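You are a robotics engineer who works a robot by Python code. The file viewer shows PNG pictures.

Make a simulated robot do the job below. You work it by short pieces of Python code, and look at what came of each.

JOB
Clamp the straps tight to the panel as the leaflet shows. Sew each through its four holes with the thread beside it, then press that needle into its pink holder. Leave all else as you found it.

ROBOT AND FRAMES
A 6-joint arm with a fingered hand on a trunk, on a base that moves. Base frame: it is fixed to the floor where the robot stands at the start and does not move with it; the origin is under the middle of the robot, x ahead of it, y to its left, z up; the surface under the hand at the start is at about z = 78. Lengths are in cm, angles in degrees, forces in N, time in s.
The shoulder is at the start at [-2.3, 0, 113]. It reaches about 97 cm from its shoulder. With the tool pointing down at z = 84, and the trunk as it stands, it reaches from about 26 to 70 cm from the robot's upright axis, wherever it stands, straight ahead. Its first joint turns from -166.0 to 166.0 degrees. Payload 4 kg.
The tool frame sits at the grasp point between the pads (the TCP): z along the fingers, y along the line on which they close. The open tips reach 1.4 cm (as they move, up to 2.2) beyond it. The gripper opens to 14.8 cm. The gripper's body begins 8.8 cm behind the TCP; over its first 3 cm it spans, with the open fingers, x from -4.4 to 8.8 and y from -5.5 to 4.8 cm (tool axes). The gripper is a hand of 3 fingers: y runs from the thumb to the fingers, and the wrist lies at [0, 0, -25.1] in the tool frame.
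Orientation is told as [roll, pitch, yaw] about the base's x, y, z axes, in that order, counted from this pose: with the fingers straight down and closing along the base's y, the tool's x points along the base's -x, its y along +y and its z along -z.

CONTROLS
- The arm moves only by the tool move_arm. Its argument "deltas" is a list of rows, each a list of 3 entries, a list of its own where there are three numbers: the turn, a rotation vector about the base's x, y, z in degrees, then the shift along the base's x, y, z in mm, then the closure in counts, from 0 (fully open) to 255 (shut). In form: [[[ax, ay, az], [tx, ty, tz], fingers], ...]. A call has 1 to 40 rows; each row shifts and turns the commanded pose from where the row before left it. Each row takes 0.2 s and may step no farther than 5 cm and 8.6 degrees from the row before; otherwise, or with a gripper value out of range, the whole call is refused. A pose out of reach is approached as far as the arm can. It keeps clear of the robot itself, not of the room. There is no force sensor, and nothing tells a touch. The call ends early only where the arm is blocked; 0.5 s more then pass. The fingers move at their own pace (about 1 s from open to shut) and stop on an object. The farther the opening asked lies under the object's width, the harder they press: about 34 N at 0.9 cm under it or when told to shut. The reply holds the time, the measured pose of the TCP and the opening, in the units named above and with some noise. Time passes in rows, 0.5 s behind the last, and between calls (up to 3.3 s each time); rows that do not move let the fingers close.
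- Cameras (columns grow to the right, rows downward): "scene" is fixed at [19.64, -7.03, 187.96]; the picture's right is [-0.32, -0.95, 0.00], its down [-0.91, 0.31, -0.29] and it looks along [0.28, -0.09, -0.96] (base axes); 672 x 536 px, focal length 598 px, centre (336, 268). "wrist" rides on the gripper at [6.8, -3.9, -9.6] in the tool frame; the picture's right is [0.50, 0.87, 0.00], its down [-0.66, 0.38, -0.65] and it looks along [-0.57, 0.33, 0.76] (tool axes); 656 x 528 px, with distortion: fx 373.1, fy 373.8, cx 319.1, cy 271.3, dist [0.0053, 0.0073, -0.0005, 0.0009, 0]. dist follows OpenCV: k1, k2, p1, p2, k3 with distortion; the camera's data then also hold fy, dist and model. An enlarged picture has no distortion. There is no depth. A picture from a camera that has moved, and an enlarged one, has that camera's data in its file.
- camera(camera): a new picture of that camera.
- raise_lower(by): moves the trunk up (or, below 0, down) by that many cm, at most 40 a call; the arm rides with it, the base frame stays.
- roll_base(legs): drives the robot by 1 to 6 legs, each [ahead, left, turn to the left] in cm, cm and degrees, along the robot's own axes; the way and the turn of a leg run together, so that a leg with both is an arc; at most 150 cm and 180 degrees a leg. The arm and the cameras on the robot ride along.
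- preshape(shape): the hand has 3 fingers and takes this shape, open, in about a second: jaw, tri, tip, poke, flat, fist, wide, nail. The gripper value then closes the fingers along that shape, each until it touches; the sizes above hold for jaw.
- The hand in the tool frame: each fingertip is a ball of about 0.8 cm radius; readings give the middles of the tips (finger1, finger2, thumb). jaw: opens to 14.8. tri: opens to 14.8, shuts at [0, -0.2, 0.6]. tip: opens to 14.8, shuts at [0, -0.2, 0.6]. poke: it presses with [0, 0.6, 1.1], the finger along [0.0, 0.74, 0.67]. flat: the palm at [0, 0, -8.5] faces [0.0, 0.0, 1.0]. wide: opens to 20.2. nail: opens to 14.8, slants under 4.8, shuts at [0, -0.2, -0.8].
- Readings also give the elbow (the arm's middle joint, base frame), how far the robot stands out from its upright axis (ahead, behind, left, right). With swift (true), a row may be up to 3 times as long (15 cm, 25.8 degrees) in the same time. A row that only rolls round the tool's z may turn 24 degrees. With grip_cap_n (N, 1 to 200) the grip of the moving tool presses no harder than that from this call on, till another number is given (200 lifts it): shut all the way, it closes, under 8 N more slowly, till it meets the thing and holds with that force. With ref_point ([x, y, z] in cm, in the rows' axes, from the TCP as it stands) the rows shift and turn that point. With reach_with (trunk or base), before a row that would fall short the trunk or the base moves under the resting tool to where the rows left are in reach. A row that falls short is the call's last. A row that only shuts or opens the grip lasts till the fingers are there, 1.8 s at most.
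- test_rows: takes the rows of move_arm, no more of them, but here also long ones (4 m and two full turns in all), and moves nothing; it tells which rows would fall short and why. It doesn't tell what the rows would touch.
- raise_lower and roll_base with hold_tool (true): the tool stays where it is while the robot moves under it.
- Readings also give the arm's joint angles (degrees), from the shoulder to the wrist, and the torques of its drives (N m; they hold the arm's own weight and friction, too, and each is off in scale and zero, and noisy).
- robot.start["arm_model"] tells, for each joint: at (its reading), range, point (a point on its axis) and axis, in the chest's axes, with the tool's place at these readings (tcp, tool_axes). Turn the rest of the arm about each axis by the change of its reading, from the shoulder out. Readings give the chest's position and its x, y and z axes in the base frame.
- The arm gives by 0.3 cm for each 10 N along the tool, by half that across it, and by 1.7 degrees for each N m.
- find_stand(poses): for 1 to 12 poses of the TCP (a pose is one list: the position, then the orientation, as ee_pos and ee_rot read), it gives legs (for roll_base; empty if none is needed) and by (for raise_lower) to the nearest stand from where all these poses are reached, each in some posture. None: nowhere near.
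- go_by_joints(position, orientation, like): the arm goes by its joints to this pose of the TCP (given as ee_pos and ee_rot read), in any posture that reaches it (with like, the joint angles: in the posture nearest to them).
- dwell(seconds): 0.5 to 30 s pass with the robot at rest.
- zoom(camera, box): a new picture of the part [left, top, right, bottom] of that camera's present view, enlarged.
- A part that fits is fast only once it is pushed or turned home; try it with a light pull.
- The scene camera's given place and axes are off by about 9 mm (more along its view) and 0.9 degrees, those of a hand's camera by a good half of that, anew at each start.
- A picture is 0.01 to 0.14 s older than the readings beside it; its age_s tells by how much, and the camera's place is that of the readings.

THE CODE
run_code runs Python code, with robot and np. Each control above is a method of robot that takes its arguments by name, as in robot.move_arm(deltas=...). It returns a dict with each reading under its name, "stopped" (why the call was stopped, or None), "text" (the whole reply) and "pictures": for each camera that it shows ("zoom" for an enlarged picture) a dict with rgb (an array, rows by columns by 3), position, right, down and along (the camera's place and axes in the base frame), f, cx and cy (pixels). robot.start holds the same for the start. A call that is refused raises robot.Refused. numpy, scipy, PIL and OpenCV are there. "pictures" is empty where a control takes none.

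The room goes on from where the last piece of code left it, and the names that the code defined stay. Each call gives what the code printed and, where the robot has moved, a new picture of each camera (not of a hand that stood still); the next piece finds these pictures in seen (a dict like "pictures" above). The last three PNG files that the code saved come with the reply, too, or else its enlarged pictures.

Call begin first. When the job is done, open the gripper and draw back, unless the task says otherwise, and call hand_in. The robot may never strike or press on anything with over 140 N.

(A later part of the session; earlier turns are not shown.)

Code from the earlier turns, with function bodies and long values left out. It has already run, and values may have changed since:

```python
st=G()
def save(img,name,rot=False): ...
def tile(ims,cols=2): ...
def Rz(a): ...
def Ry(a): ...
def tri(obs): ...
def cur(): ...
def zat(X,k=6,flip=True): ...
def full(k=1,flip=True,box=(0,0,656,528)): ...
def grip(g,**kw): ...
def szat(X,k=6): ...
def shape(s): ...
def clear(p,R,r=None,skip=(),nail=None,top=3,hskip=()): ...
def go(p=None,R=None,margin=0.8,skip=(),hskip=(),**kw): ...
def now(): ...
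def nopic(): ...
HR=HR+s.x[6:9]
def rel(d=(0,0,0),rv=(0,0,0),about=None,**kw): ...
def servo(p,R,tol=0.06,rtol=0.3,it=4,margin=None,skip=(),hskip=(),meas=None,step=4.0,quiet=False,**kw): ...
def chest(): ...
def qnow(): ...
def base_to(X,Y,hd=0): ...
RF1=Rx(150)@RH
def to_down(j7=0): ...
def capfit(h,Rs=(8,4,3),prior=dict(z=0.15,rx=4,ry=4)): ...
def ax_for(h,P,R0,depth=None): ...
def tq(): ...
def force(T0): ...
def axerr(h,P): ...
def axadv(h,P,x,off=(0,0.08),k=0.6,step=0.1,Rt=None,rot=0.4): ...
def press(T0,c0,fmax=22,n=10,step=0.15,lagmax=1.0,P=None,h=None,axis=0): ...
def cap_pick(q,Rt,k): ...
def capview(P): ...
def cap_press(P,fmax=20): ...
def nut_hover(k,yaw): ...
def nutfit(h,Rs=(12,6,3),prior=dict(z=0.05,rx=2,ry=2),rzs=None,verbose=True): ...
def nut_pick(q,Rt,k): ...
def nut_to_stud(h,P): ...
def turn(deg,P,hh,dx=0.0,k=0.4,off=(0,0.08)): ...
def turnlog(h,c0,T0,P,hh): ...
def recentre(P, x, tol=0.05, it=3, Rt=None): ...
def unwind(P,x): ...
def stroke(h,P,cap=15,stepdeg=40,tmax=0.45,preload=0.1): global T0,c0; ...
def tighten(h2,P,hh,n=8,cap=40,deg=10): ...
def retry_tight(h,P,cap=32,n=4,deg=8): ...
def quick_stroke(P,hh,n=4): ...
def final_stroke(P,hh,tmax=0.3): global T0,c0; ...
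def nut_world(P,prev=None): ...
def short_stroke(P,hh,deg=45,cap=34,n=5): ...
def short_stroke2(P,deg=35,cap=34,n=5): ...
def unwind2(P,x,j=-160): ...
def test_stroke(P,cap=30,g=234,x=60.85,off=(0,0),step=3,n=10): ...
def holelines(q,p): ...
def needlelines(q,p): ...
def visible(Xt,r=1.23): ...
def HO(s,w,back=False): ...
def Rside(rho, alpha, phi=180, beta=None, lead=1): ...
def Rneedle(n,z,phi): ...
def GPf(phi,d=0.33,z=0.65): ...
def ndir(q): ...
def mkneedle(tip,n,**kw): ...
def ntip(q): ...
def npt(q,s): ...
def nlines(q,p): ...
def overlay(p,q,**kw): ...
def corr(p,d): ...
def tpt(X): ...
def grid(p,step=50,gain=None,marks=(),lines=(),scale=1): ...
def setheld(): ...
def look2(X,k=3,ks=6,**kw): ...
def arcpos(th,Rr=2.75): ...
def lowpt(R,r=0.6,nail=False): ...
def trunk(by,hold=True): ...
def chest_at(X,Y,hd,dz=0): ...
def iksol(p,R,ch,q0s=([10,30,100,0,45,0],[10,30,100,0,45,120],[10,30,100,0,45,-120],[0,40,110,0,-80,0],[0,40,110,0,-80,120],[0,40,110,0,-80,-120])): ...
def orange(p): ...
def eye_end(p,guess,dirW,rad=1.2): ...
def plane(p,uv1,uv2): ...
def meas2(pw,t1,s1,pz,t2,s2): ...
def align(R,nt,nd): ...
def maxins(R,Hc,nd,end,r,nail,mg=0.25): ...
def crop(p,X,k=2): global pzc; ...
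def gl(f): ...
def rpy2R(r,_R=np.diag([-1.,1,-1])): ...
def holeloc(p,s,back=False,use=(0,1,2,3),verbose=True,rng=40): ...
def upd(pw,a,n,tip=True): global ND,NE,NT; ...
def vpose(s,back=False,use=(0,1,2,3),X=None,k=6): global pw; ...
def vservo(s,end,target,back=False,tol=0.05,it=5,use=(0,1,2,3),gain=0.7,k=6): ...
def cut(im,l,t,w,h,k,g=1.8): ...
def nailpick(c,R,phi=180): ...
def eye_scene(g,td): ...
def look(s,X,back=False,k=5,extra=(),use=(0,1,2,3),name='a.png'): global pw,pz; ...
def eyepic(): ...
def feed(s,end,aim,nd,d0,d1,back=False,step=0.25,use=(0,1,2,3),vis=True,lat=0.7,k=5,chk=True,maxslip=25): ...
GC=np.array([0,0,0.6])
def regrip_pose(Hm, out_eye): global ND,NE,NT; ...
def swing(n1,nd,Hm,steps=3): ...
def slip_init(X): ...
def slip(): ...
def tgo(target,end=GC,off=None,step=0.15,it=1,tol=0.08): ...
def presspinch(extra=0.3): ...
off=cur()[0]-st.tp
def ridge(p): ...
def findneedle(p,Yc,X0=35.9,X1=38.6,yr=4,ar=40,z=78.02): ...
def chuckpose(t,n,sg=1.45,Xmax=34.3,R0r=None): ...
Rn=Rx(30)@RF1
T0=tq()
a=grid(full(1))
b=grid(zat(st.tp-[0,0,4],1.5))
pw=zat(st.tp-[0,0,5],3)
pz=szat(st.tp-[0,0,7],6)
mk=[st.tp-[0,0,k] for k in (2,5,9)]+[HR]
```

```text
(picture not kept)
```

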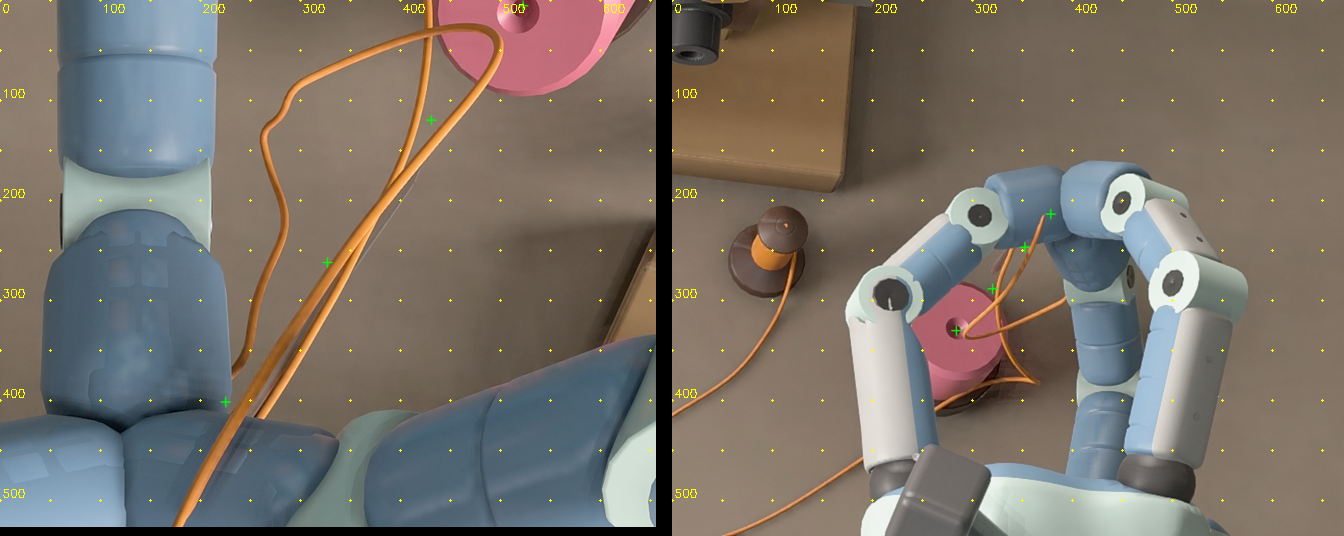

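```python
X=st.tp+[0.2,0.4,-9]
pw=zat(X,6); pz=crop(szat(X,6),X,3)
nopic(); save(tile([grid(pw,gain=1.3),grid(pz,gain=1.3)]),'a.png')
```

```text
at 4935 s; pictures: z.png, a.png
```

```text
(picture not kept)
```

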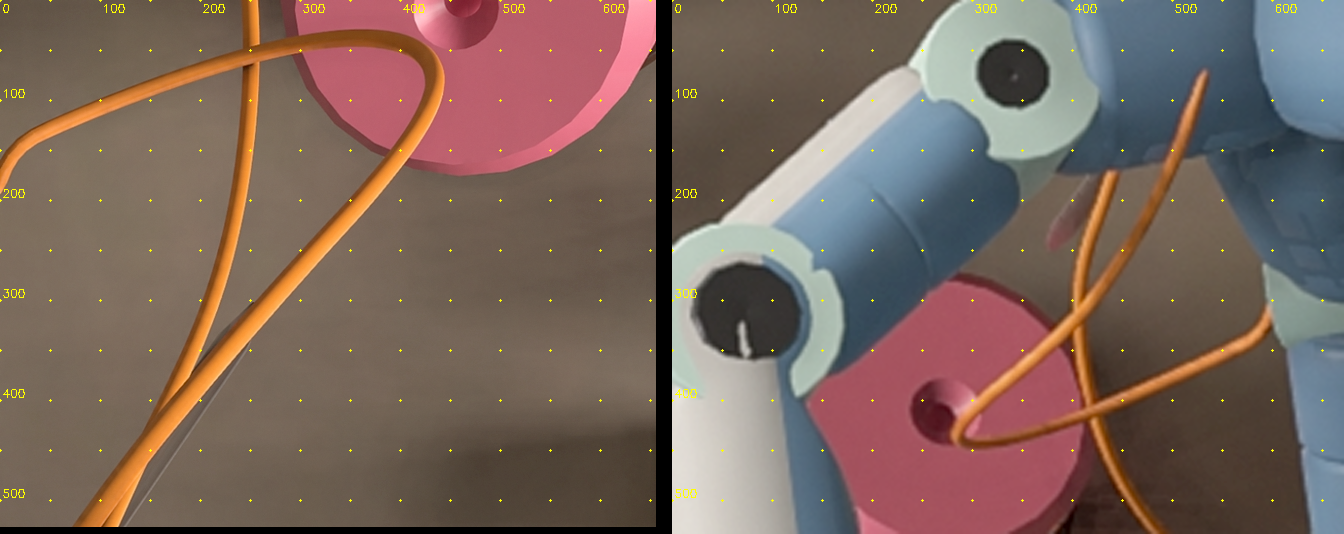

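```python
t,er=tri([(pz,378,249),(pw,252,318)]); h,er2=tri([(pz,272,411),(pw,456,8)]); print(t,er,h,er2,t-st.tp,HR)
d=h+[0,0,1.2]-t; rel([d[0],d[1],0],step=0.3); rel([0,0,d[2]],step=0.4); robot.dwell(seconds=1); now()
X=h+[0,0,0.8]
pw=zat(X,6); pz=crop(szat(X,6),X,3)
nopic(); save(tile([grid(pw,gain=1.3),grid(pz,gain=1.3)]),'a.png'); print(st.tp)
```

```text
[ 55.505 -18.746  86.826] [0.032, 0.032] [ 55.414 -18.845  81.664] [0.02, 0.02] [-0.002  0.276 -7.682] [ 55.418 -18.867  81.386]
[ 55.477 -19.105  90.451]
at 4944 s; pictures: scene, wrist, z.png, a.png
```

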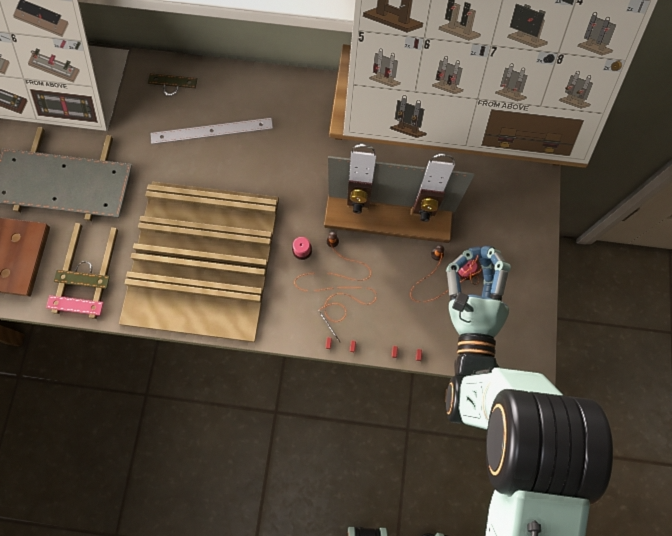

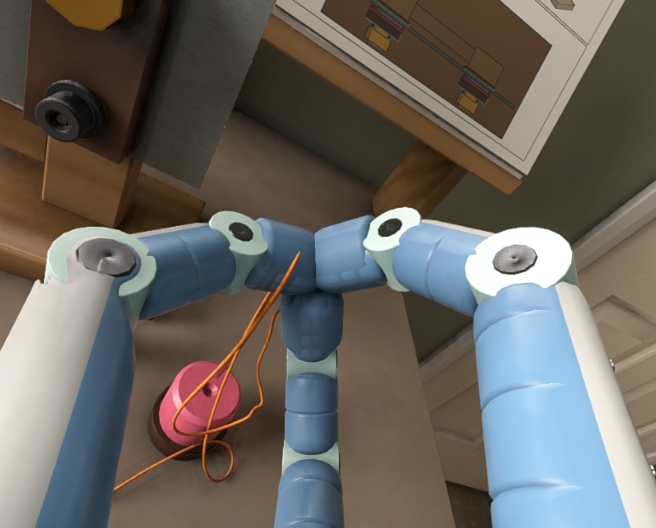

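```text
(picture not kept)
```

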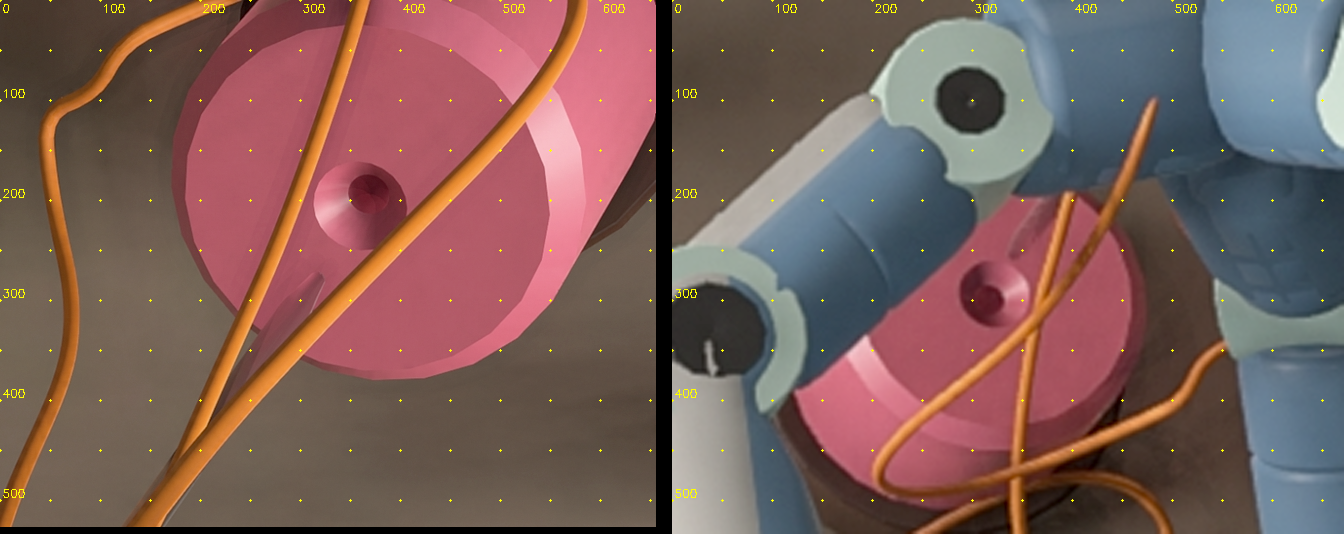

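```python
t,er=tri([(pz,342,256),(pw,318,275)]); h,er2=tri([(pz,323,293),(pw,360,206)]); print(t,er,h,er2,t-st.tp)
d=h-t; rel([d[0],d[1],0],step=0.1); ims=[]; zs=[]
for dz in (d[2]-0.1,-0.5,-0.5,-0.5):
    rel([0,0,dz],step=0.15); now(); zs.append(st.tp[2].round(2)); ims.append(grid(zat(h+[0,0,1.5],5),gain=1.3))
print(zs); nopic(); save(tile(ims),'a.png')
```

```text
[ 55.603 -18.889  82.364] [0.014, 0.014] [ 55.443 -18.88   81.58 ] [0.014, 0.014] [ 0.126  0.216 -8.087]
[np.float64(89.64), np.float64(89.23), np.float64(88.66), np.float64(88.14)]
at 4956 s; pictures: scene, wrist, z.png, a.png
```

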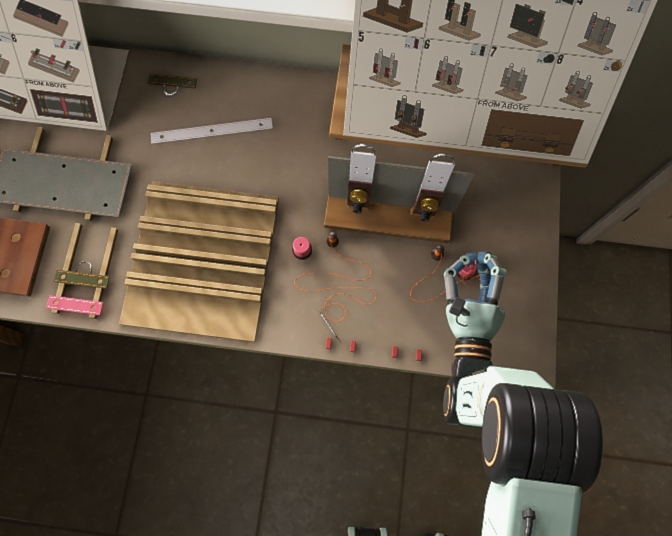

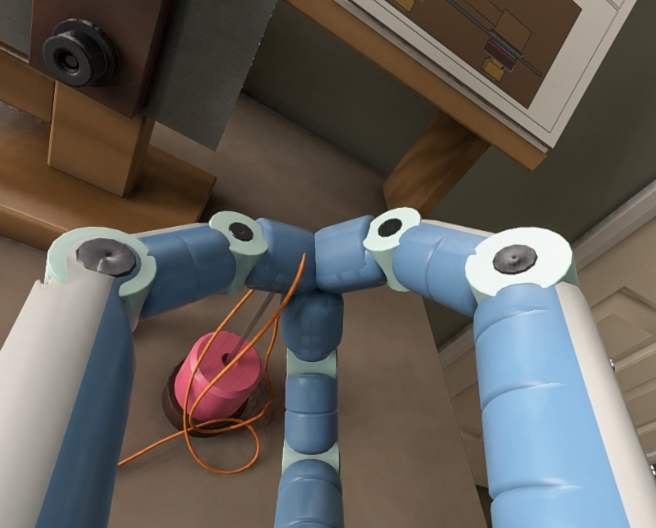

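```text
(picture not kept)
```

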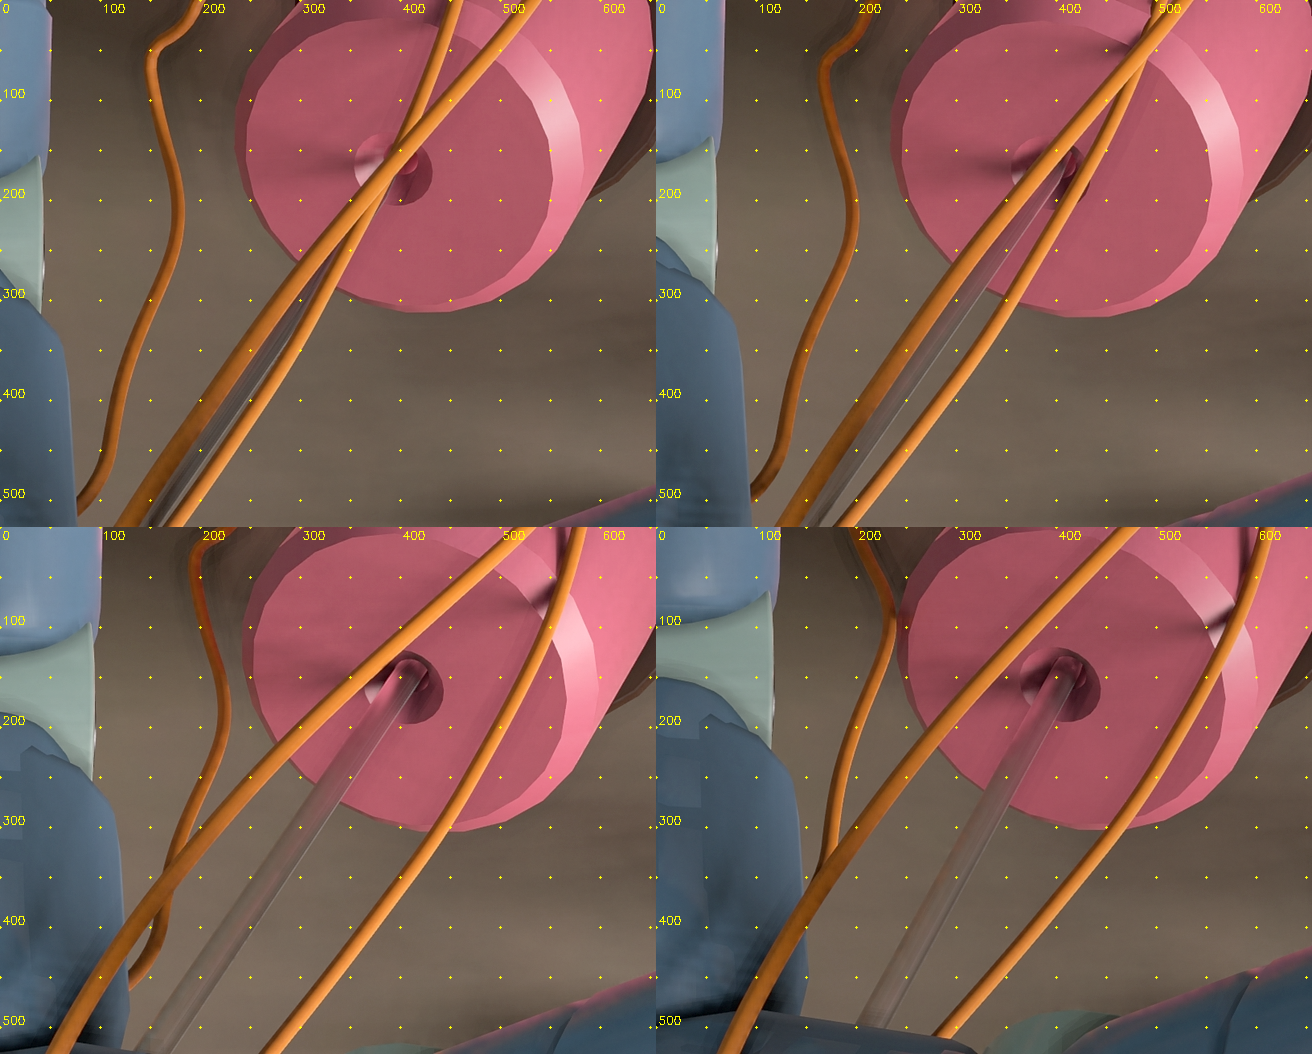

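```python
pw=zat(h+[0,0,4],3); pz=crop(szat(h+[0,0,3],6),h+[0,0,3],2)
mk=[h+[0,0,k] for k in (0,2,4,6)]
nopic(); save(tile([grid(pw,gain=1.3,marks=mk),grid(pz,gain=1.3,marks=mk)]),'a.png'); print(st.tp,st.tips.tolist())
```

```text
[ 55.225 -19.03   88.137] [[0.56, 0.51, -0.71], [-1.03, 0.63, -1.0], [0.02, -0.34, -0.65]]
at 4959 s; pictures: z.png, a.png
```

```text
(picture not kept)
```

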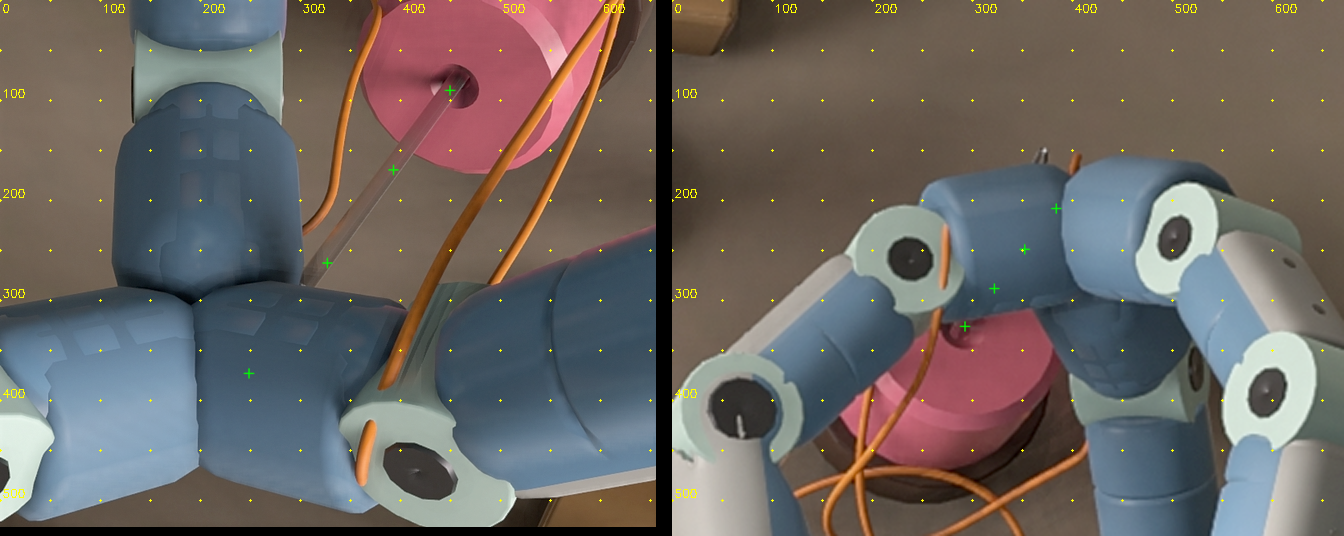

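```python
ims=[]
def two(X,k=3):
    global pw,pz
    pw=zat(X,k); pz=crop(szat(X,6),X,2); return [grid(pw,gain=1.2),grid(pz,gain=1.2)]
rel([0.2,0,0.15],step=0.1)
grip(225,grip_cap_n=5); robot.dwell(seconds=0.5); now(); ims+=two(h+[0,0,4])
grip(190,grip_cap_n=5); robot.dwell(seconds=0.5); now(); ims+=two(h+[0,0,4])
nopic(); save(tile(ims),'a.png')
```

```text
at 4969 s; pictures: scene, wrist, z.png, a.png
```

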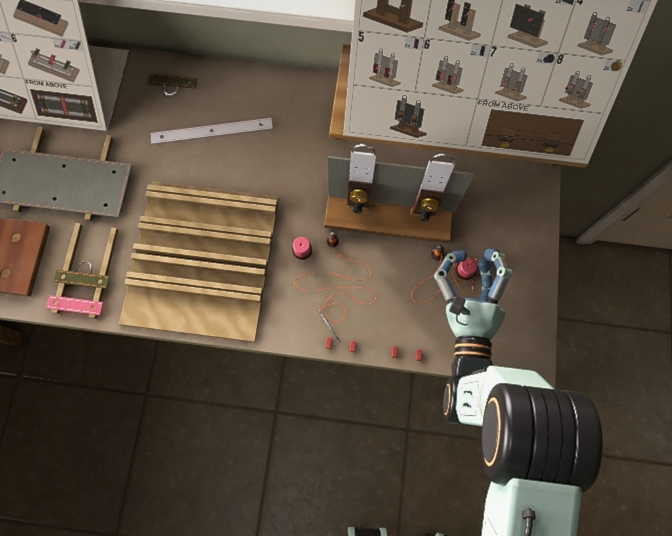

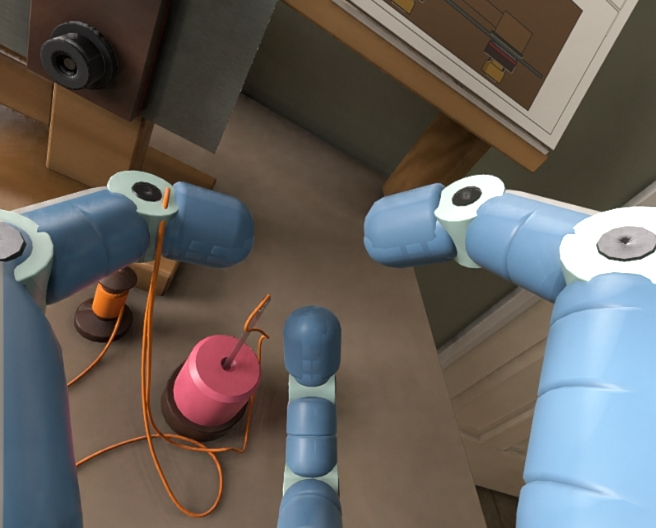

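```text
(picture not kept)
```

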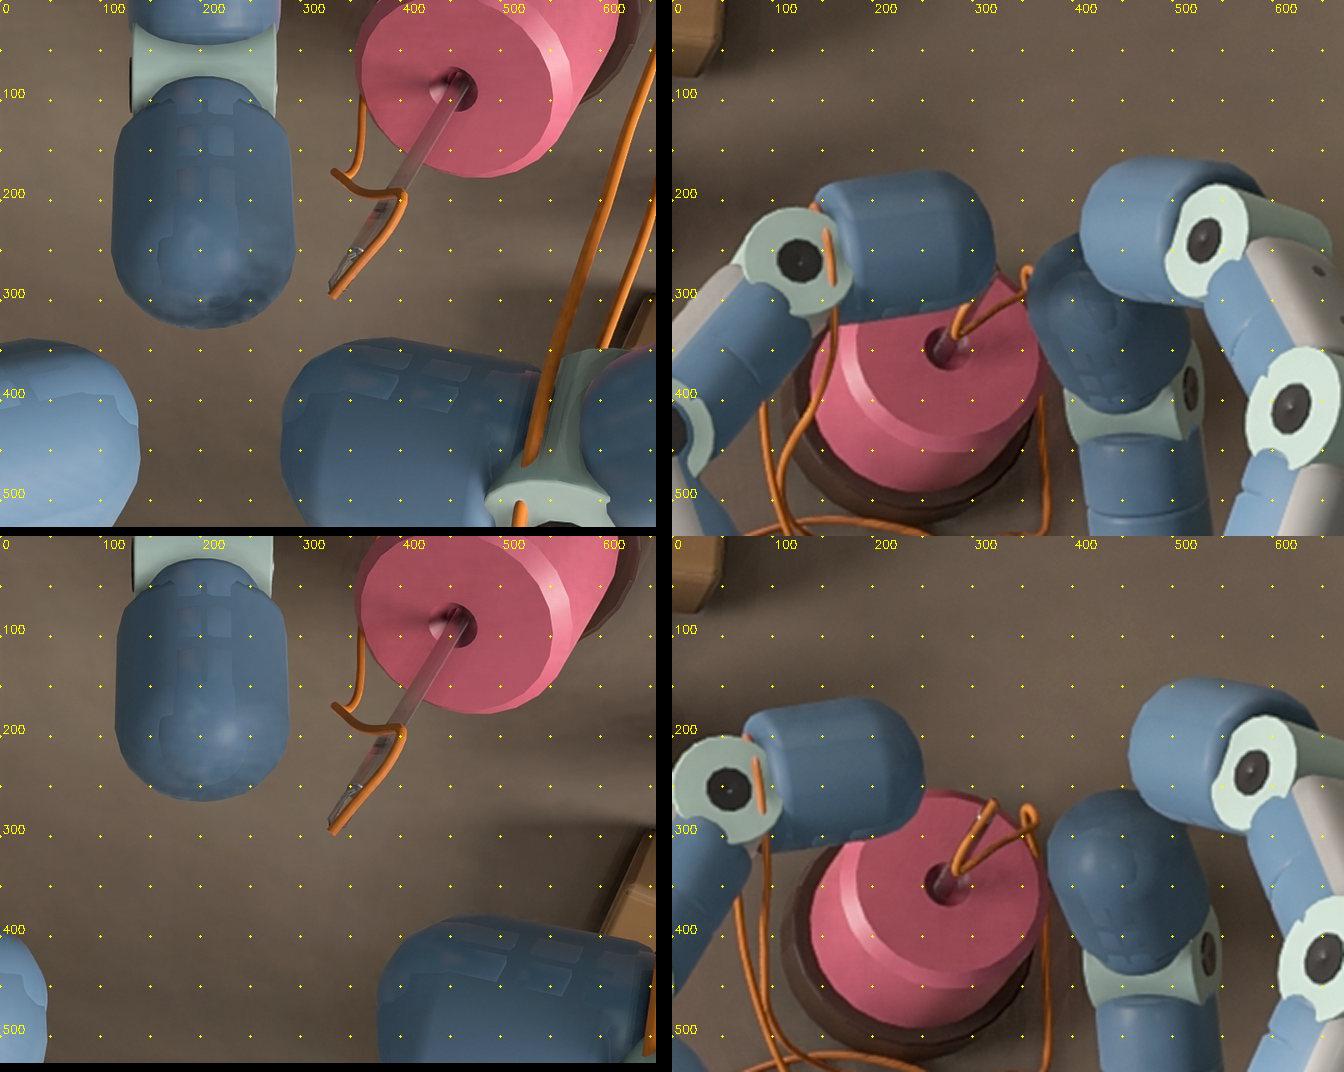

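```python
e,er=tri([(pz,993-672,801-536),(pw,333,830-536)]); print('eye',e.round(2),er)
rel([-3,0,0.5],step=0.5); rel([-4,1.5,1],step=0.8); now(); a=grid(full(1))
rel(rv=[65,0,0],astep=3); robot.dwell(seconds=1); now(); b=grid(full(1))
nopic(); save(tile([a,b]),'a.png')
```

```text
eye [ 55.3  -18.54  86.16] [0.01, 0.01]
at 4983 s; pictures: scene, wrist, z.png, a.png
```

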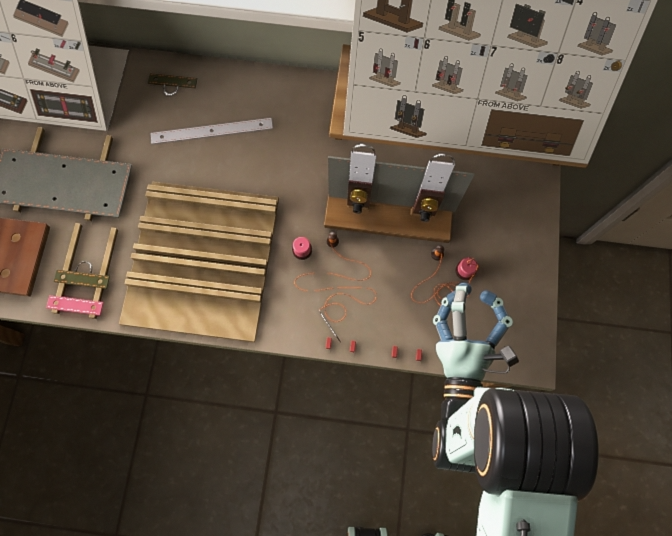

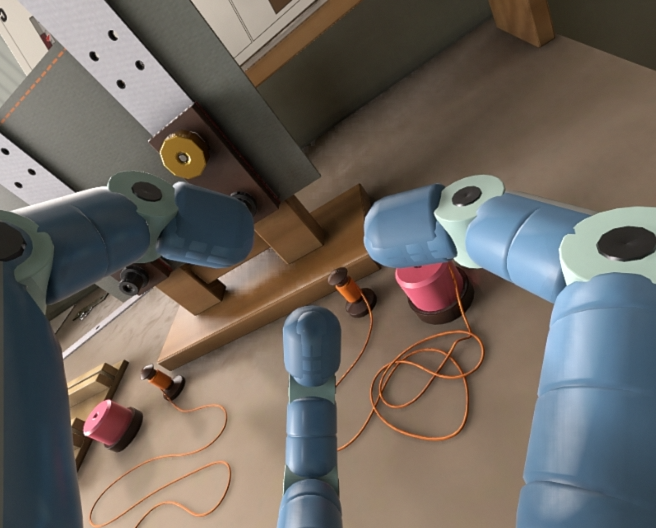

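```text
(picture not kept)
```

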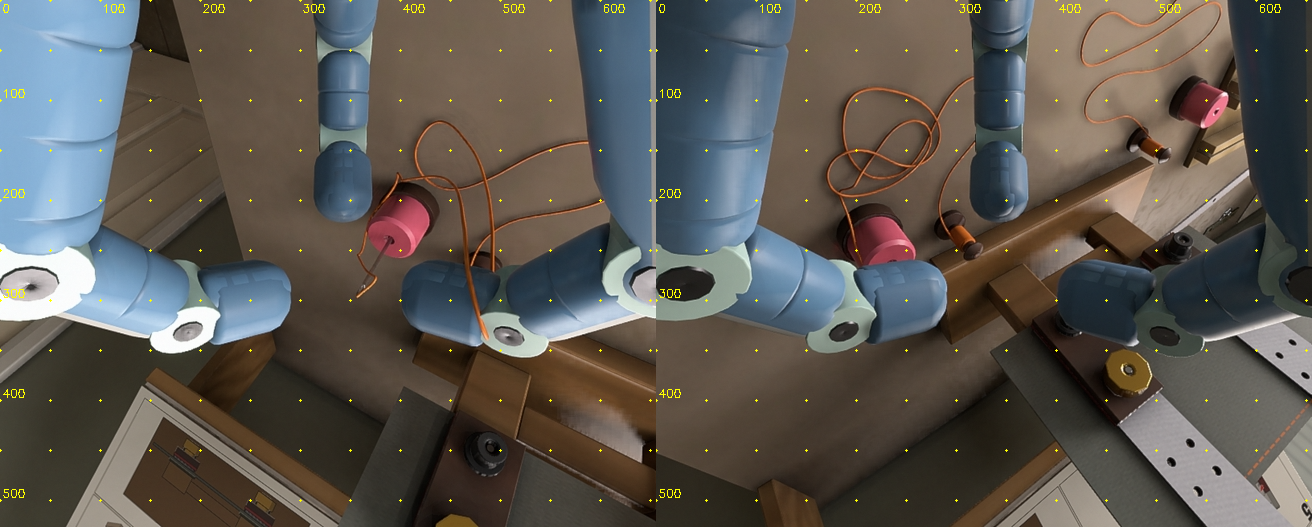

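```python
go([47,-18,95],quiet=True); shape('jaw'); grip(190,grip_cap_n=3)
to_down(60)
Rc=Ry(90)@RF1; print(Rc.round(2))
for yaw in (0,15,30,45,60):
    R_=Rz(yaw)@Rc; print(yaw,clear([55.35,-18.65,85.6],R_,r=2.0),iksol(np.array([55.35,-18.65,85.6]),R_,chest())[:1])
```

```text
t 4993.8 W [ 48.17 -16.84 100.17] [-85.3  25.1  94. ] w 3.92 J [0, 32, 134, 1, -81, 155]
t 4996.8 W [ 37.06 -17.5  101.35] [ -5.4  16.5 164.1] w 3.92 J [0, 5, 119, 0, 30, 107]
t 4998.9 W [ 29.58 -17.65  98.04] [  -0.1   -0.3 -147.6] w 3.92 J [0, 8, 120, 0, 45, 60]
[[ 0.87  0.5   0.  ]
 [ 0.5  -0.87  0.  ]
 [ 0.    0.   -1.  ]]
0 [(0.97, 'nutR', 'cam'), (1.58, 'BR', 'cam'), (1.96, 'SR', 'cam')] [([2.0, 53.0, 59.0, 0.0, 60.0, 60.0], 55)]
15 [(2.21, 'nutR', 'cam'), (2.75, 'holdR', 'thtip'), (3.08, 'studRU', 'cam')] [([2.0, 53.0, 59.0, 0.0, 60.0, 45.0], 55)]
30 [(2.75, 'holdR', 'f1tip'), (3.66, 'PJ', 'f11'), (4.06, 'nutR', 'cam')] [([2.0, 53.0, 59.0, 0.0, 60.0, 30.0], 55)]
45 [(2.75, 'holdR', 'f1tip'), (3.83, 'spoolR', 'f1tip'), (4.23, 'nutR', 'f11')] [([2.0, 53.0, 59.0, 0.0, 60.0, 15.0], 55)]
60 [(2.75, 'holdR', 'f2tip'), (3.66, 'spoolR', 'f1tip'), (4.13, 'nutR', 'f11')] [([2.0, 53.0, 59.0, 0.0, 60.0, 0.0], 55)]
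at 5000 s; pictures: scene, wrist
```

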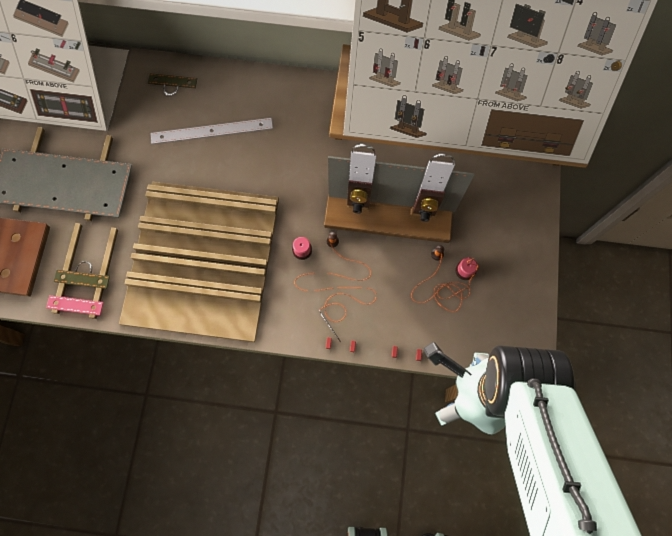

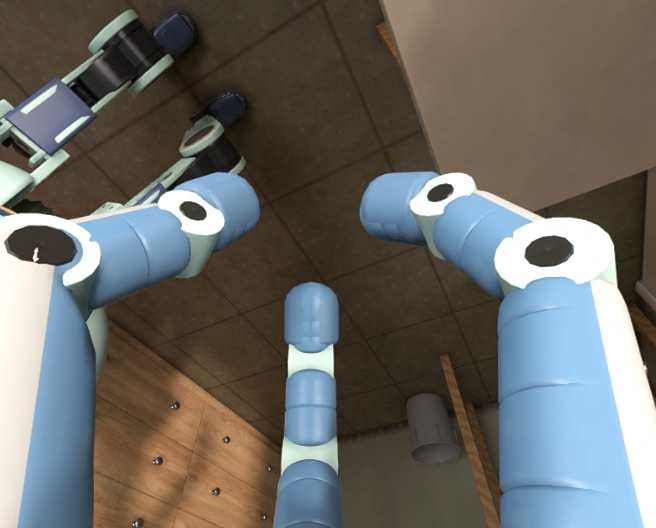

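```python
X=np.array([55.4,-18.7,84.5]); pz=crop(szat(X,6),X,3); pz0=pz
Rc=Rz(20)@Ry(90)@RF1
go([46,-18.7,93],Rc,quiet=True); go([55.35,-18.6,90],Rc,quiet=True); servo([55.35,-18.6,88.3],Rc,tol=0.1,it=2,step=1)
pw=zat([55.35,-18.6,84.5],3.5)
nopic(); save(tile([grid(pw,gain=1.2),grid(pz,gain=1.2)]),'a.png')
```

```text
servo 2 at [ 55.31 -18.55  88.3 ] err [ 0.04 -0.05 -0.  ] [-0.   -0.04  0.1 ] w 3.92
at 5010 s; pictures: scene, wrist, z.png, a.png
```

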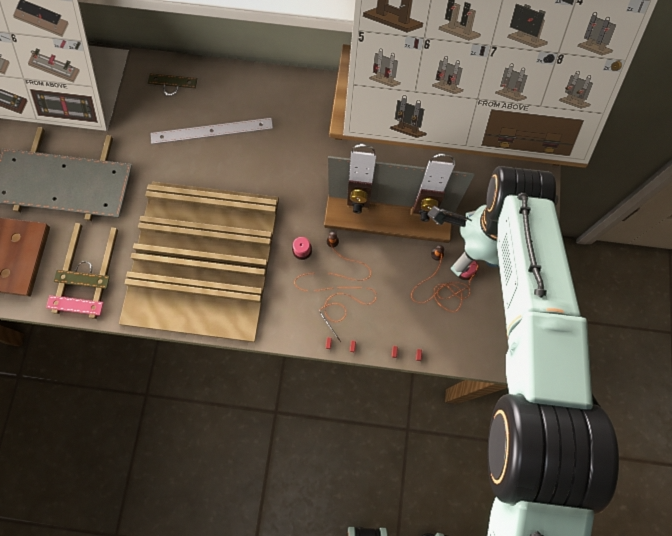

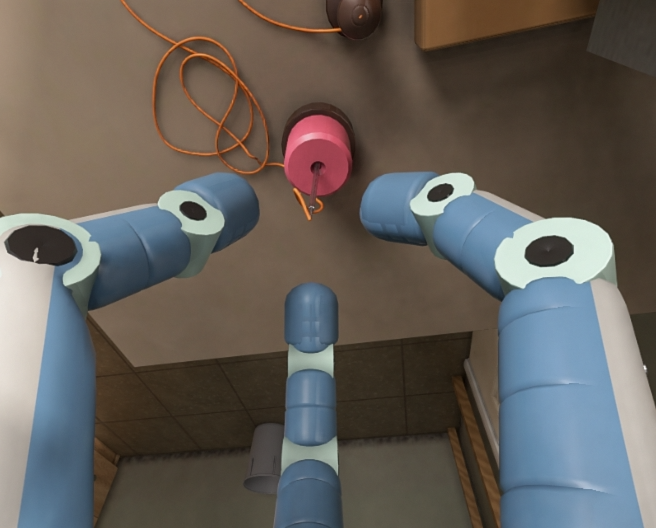

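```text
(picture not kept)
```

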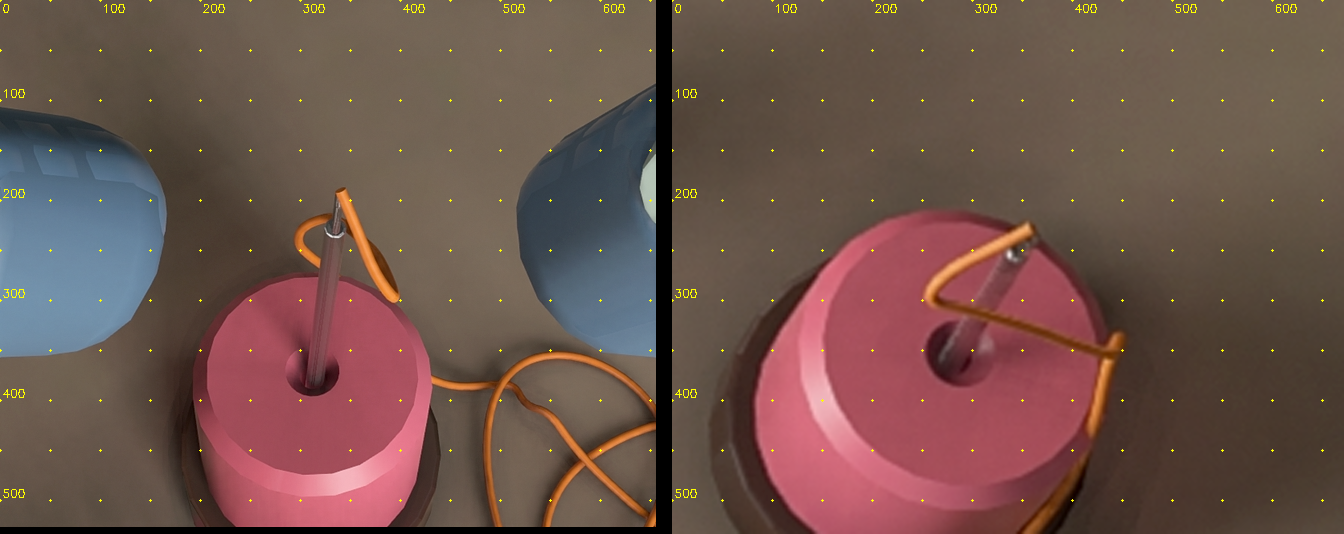

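```python
e,er=tri([(pz,361,230),(pw,341,190)]); print('eye',e.round(2),er)
k1,er=tri([(pz,260,298),(pw,397,300)]); print('kink',k1.round(2),er,(k1-e).round(2),np.degrees(np.arctan2(*(k1-e)[[1,0]])))
b,er=tri([(pz,342,257),(pw,335,232)]); print('eye base',b.round(2),er)
h,er=tri([(pz,288,353),(pw,313,372)]); print('hole',h.round(2),er)
k2,er=tri([(pz,446,352),(pw,300,235)]); print('k2',k2.round(2),er)
for a in (30,150,270,210,330,90): print(a,np.degrees(np.arctan2(*(Rc@Rz(a)[:,0])[[1,0]])).round())
```

```text
eye [ 55.27 -18.54  86.12] [0.044, 0.044]
kink [ 54.8  -17.8   85.04] [0.068, 0.068] [-0.47  0.74 -1.08] 122.50976903683616
eye base [ 55.29 -18.58  85.22] [0.021, 0.021]
hole [ 55.47 -18.85  81.37] [0.051, 0.051]
k2 [ 55.37 -20.26  82.42] [0.008, 0.008]
30 20.0
150 -100.0
270 140.0
210 -160.0
330 80.0
90 -40.0
at 5010 s; pictures: none, as the robot has not moved
```

```python
n=(h-e)/np.linalg.norm(h-e)
Rg=align(Rz(62)@Ry(90)@RF1,np.array([0,0,1.]),n)
pg=e+n*1.25-Rg@GC; print(pg,clear(pg,Rg,r=2))
go(pg+[0,0,2.5],Rg,quiet=True); grip(212,grip_cap_n=2); servo(pg,Rg,tol=0.05,it=4,step=0.7)
a=grid(zat(e+n*1.2,5),gain=1.2,marks=[e,e+n*1.25,tpt(GC)])
grip(255,grip_cap_n=2); robot.dwell(seconds=1.0); now(); print(st.tp.round(2),st.tips.tolist())
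b=grid(zat(e+n*1.2,4),gain=1.2,marks=[e,tpt(GC)])
nopic(); save(tile([a,b]),'a.png')
```

```text
[ 55.301 -18.585  85.468] [(2.55, 'holdR', 'f1tip'), (3.46, 'spoolR', 'f1tip'), (4.08, 'capR', 'f11')]
servo 4 at [ 55.37 -18.59  85.46] err [-0.06  0.    0.01] [-0.01  0.01 -0.15] w 2.3
[ 55.34 -18.61  85.49] [[0.69, 0.44, 0.69], [-0.68, 0.4, 0.67], [-0.03, -0.5, 0.74]]
at 5026 s; pictures: scene, wrist, z.png, a.png
```

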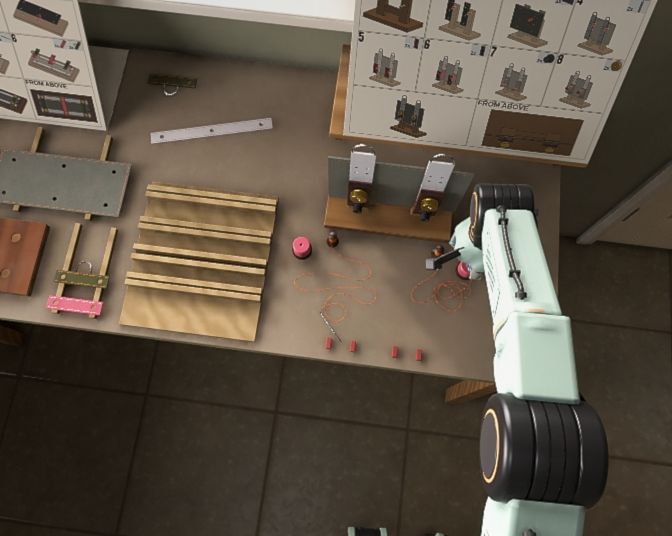

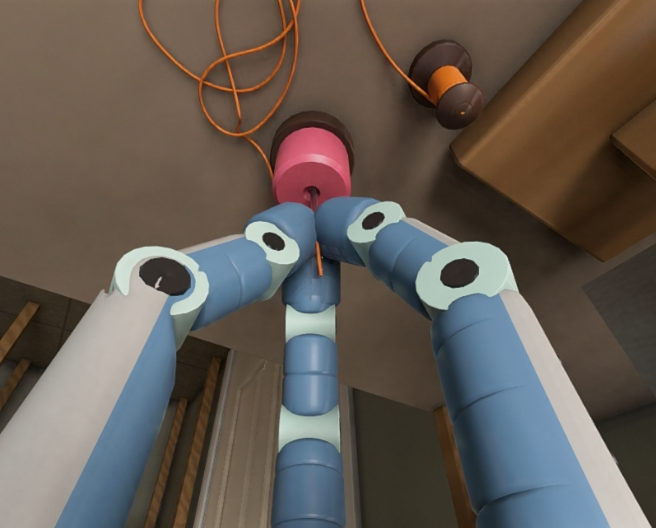

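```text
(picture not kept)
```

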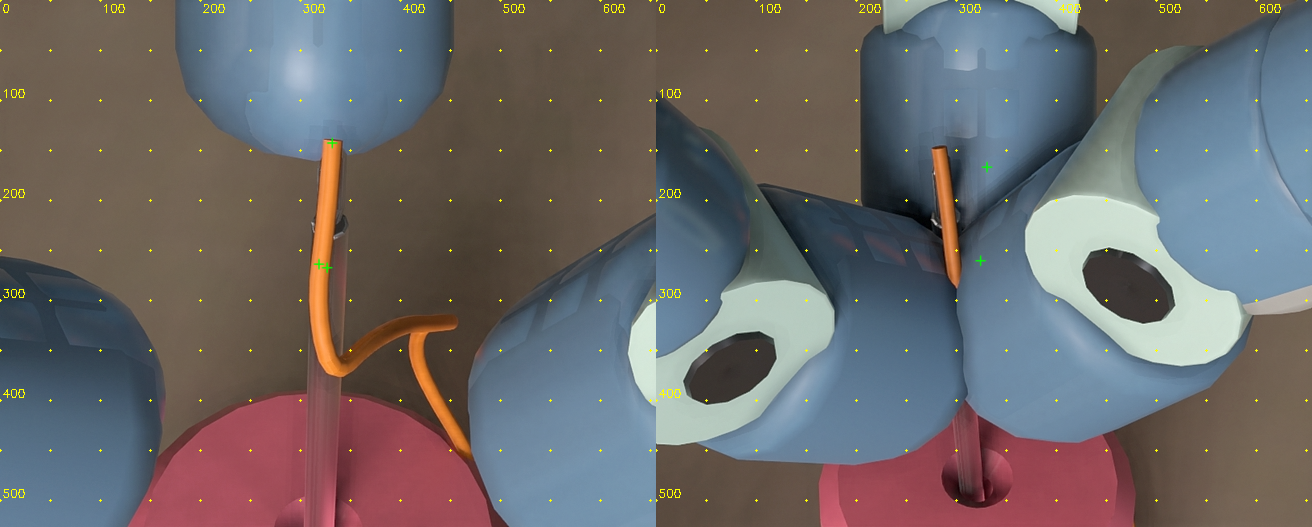

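```python
rel(Rg@np.array([-0.05,-0.1,0]),step=0.1)
rel(-n*1.0,step=0.15); now(); print(st.tips.tolist()); a=grid(zat(tpt([0,0,2]),4),gain=1.2,marks=[tpt(GC)])
rel(-n*2.2,step=0.2); now(); print(st.tips.tolist()); b=grid(zat(tpt([0,0,3]),3),gain=1.2,marks=[tpt(GC),tpt([0,0,6.45])])
nopic(); save(tile([a,b]),'a.png')
```

```text
[[0.69, 0.44, 0.69], [-0.71, 0.3, 0.7], [-0.01, -0.42, 0.77]]
[[0.71, 0.52, 0.66], [-0.71, 0.3, 0.7], [-0.01, -0.42, 0.77]]
at 5037 s; pictures: scene, wrist, z.png, a.png
```

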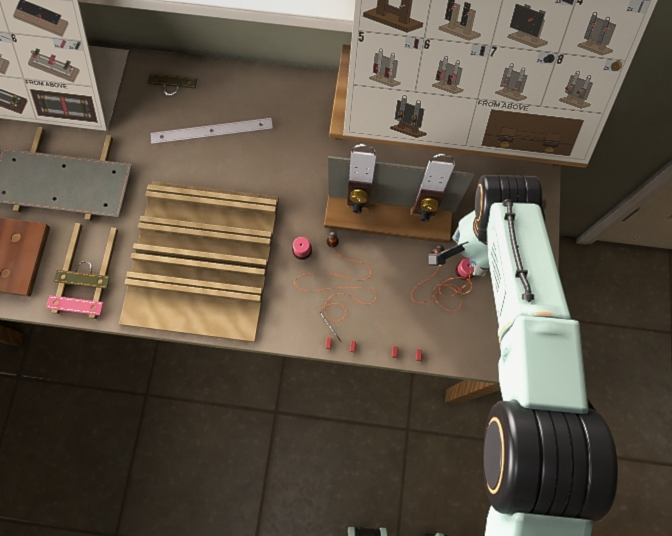

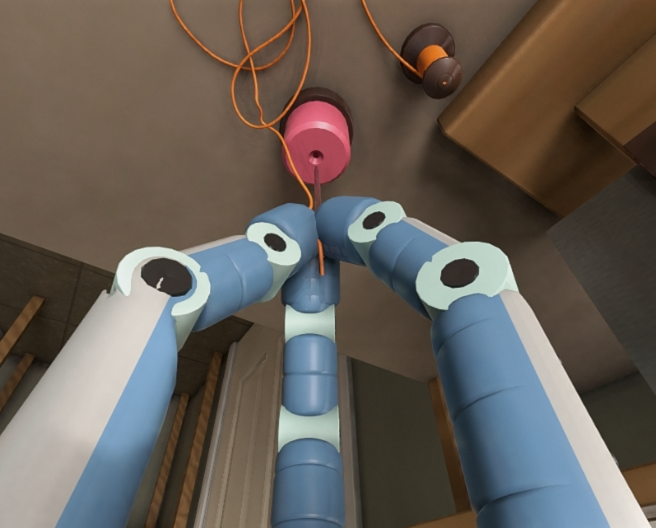

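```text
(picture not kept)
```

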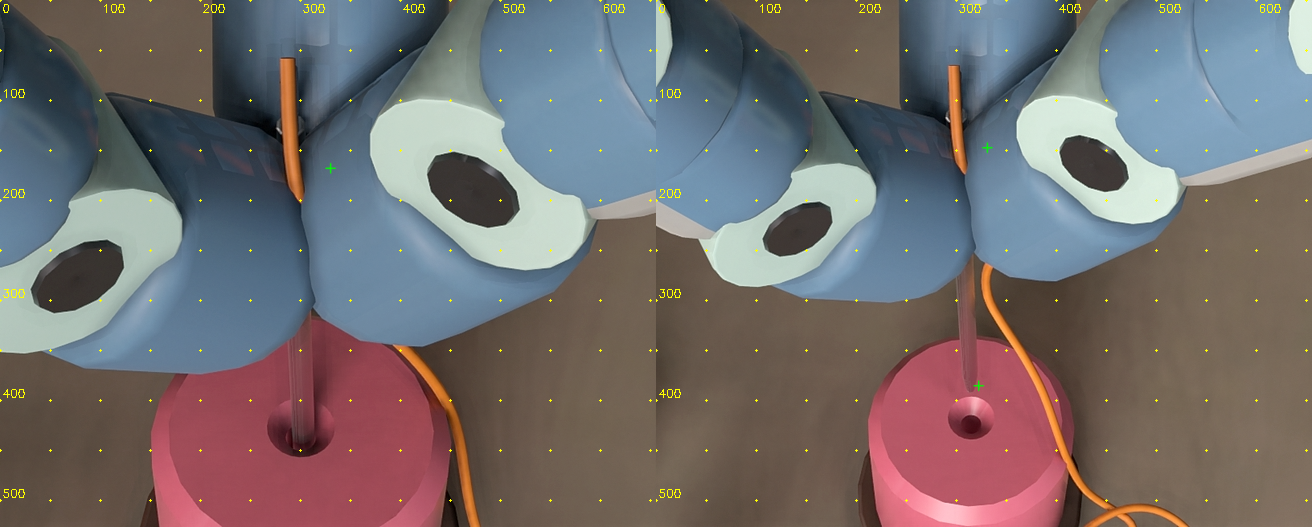

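```python
grip(255,grip_cap_n=1.3)
NT=np.array([0.1,0.15,6.45]); NE=np.array([0.15,0.4,-0.65]); ND=(NT-NE)/7.1; setheld()
go([52,-18,96],quiet=True,step=1,margin=0.3); go([47,-17,108],quiet=True,step=1.5); now(); print(st.tips.tolist()); a=grid(full(1))
go([44,-16,122],quiet=True,step=1.5); now(); print(st.tips.tolist()); b=grid(full(1))
pw=zat([48,-17,90],2.5)
nopic(); save(tile([a,b,grid(pw)]),'a.png')
```

```text
[[0.71, 0.52, 0.66], [-0.71, 0.3, 0.7], [-0.01, -0.42, 0.77]]
[[0.71, 0.52, 0.66], [-0.71, 0.3, 0.7], [-0.01, -0.42, 0.77]]
at 5049 s; pictures: scene, wrist, z.png, a.png
```

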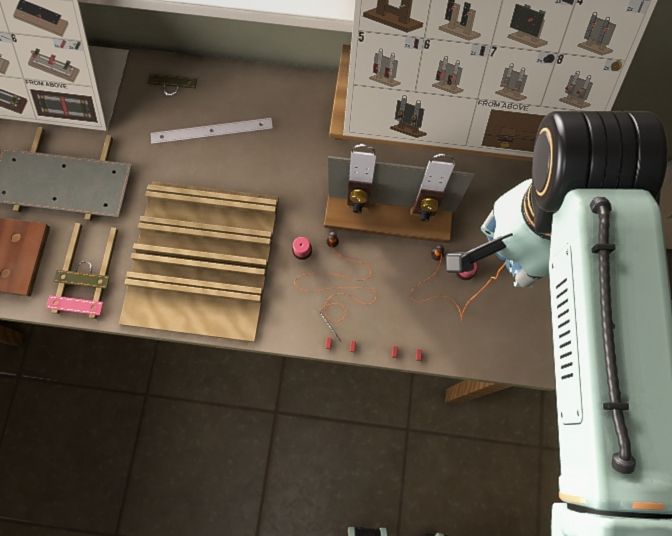

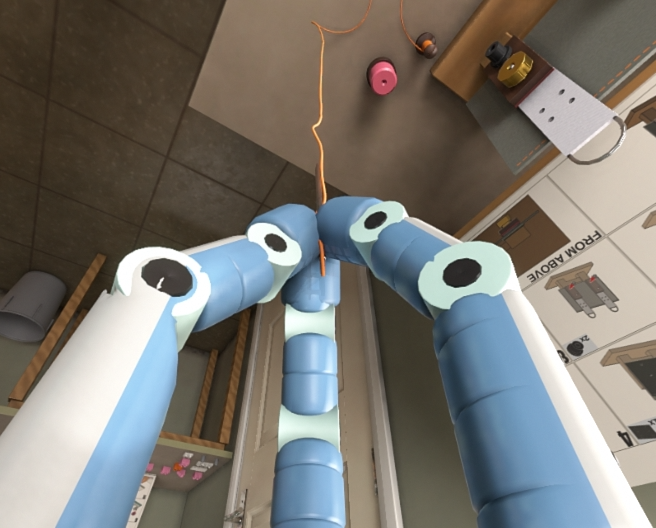

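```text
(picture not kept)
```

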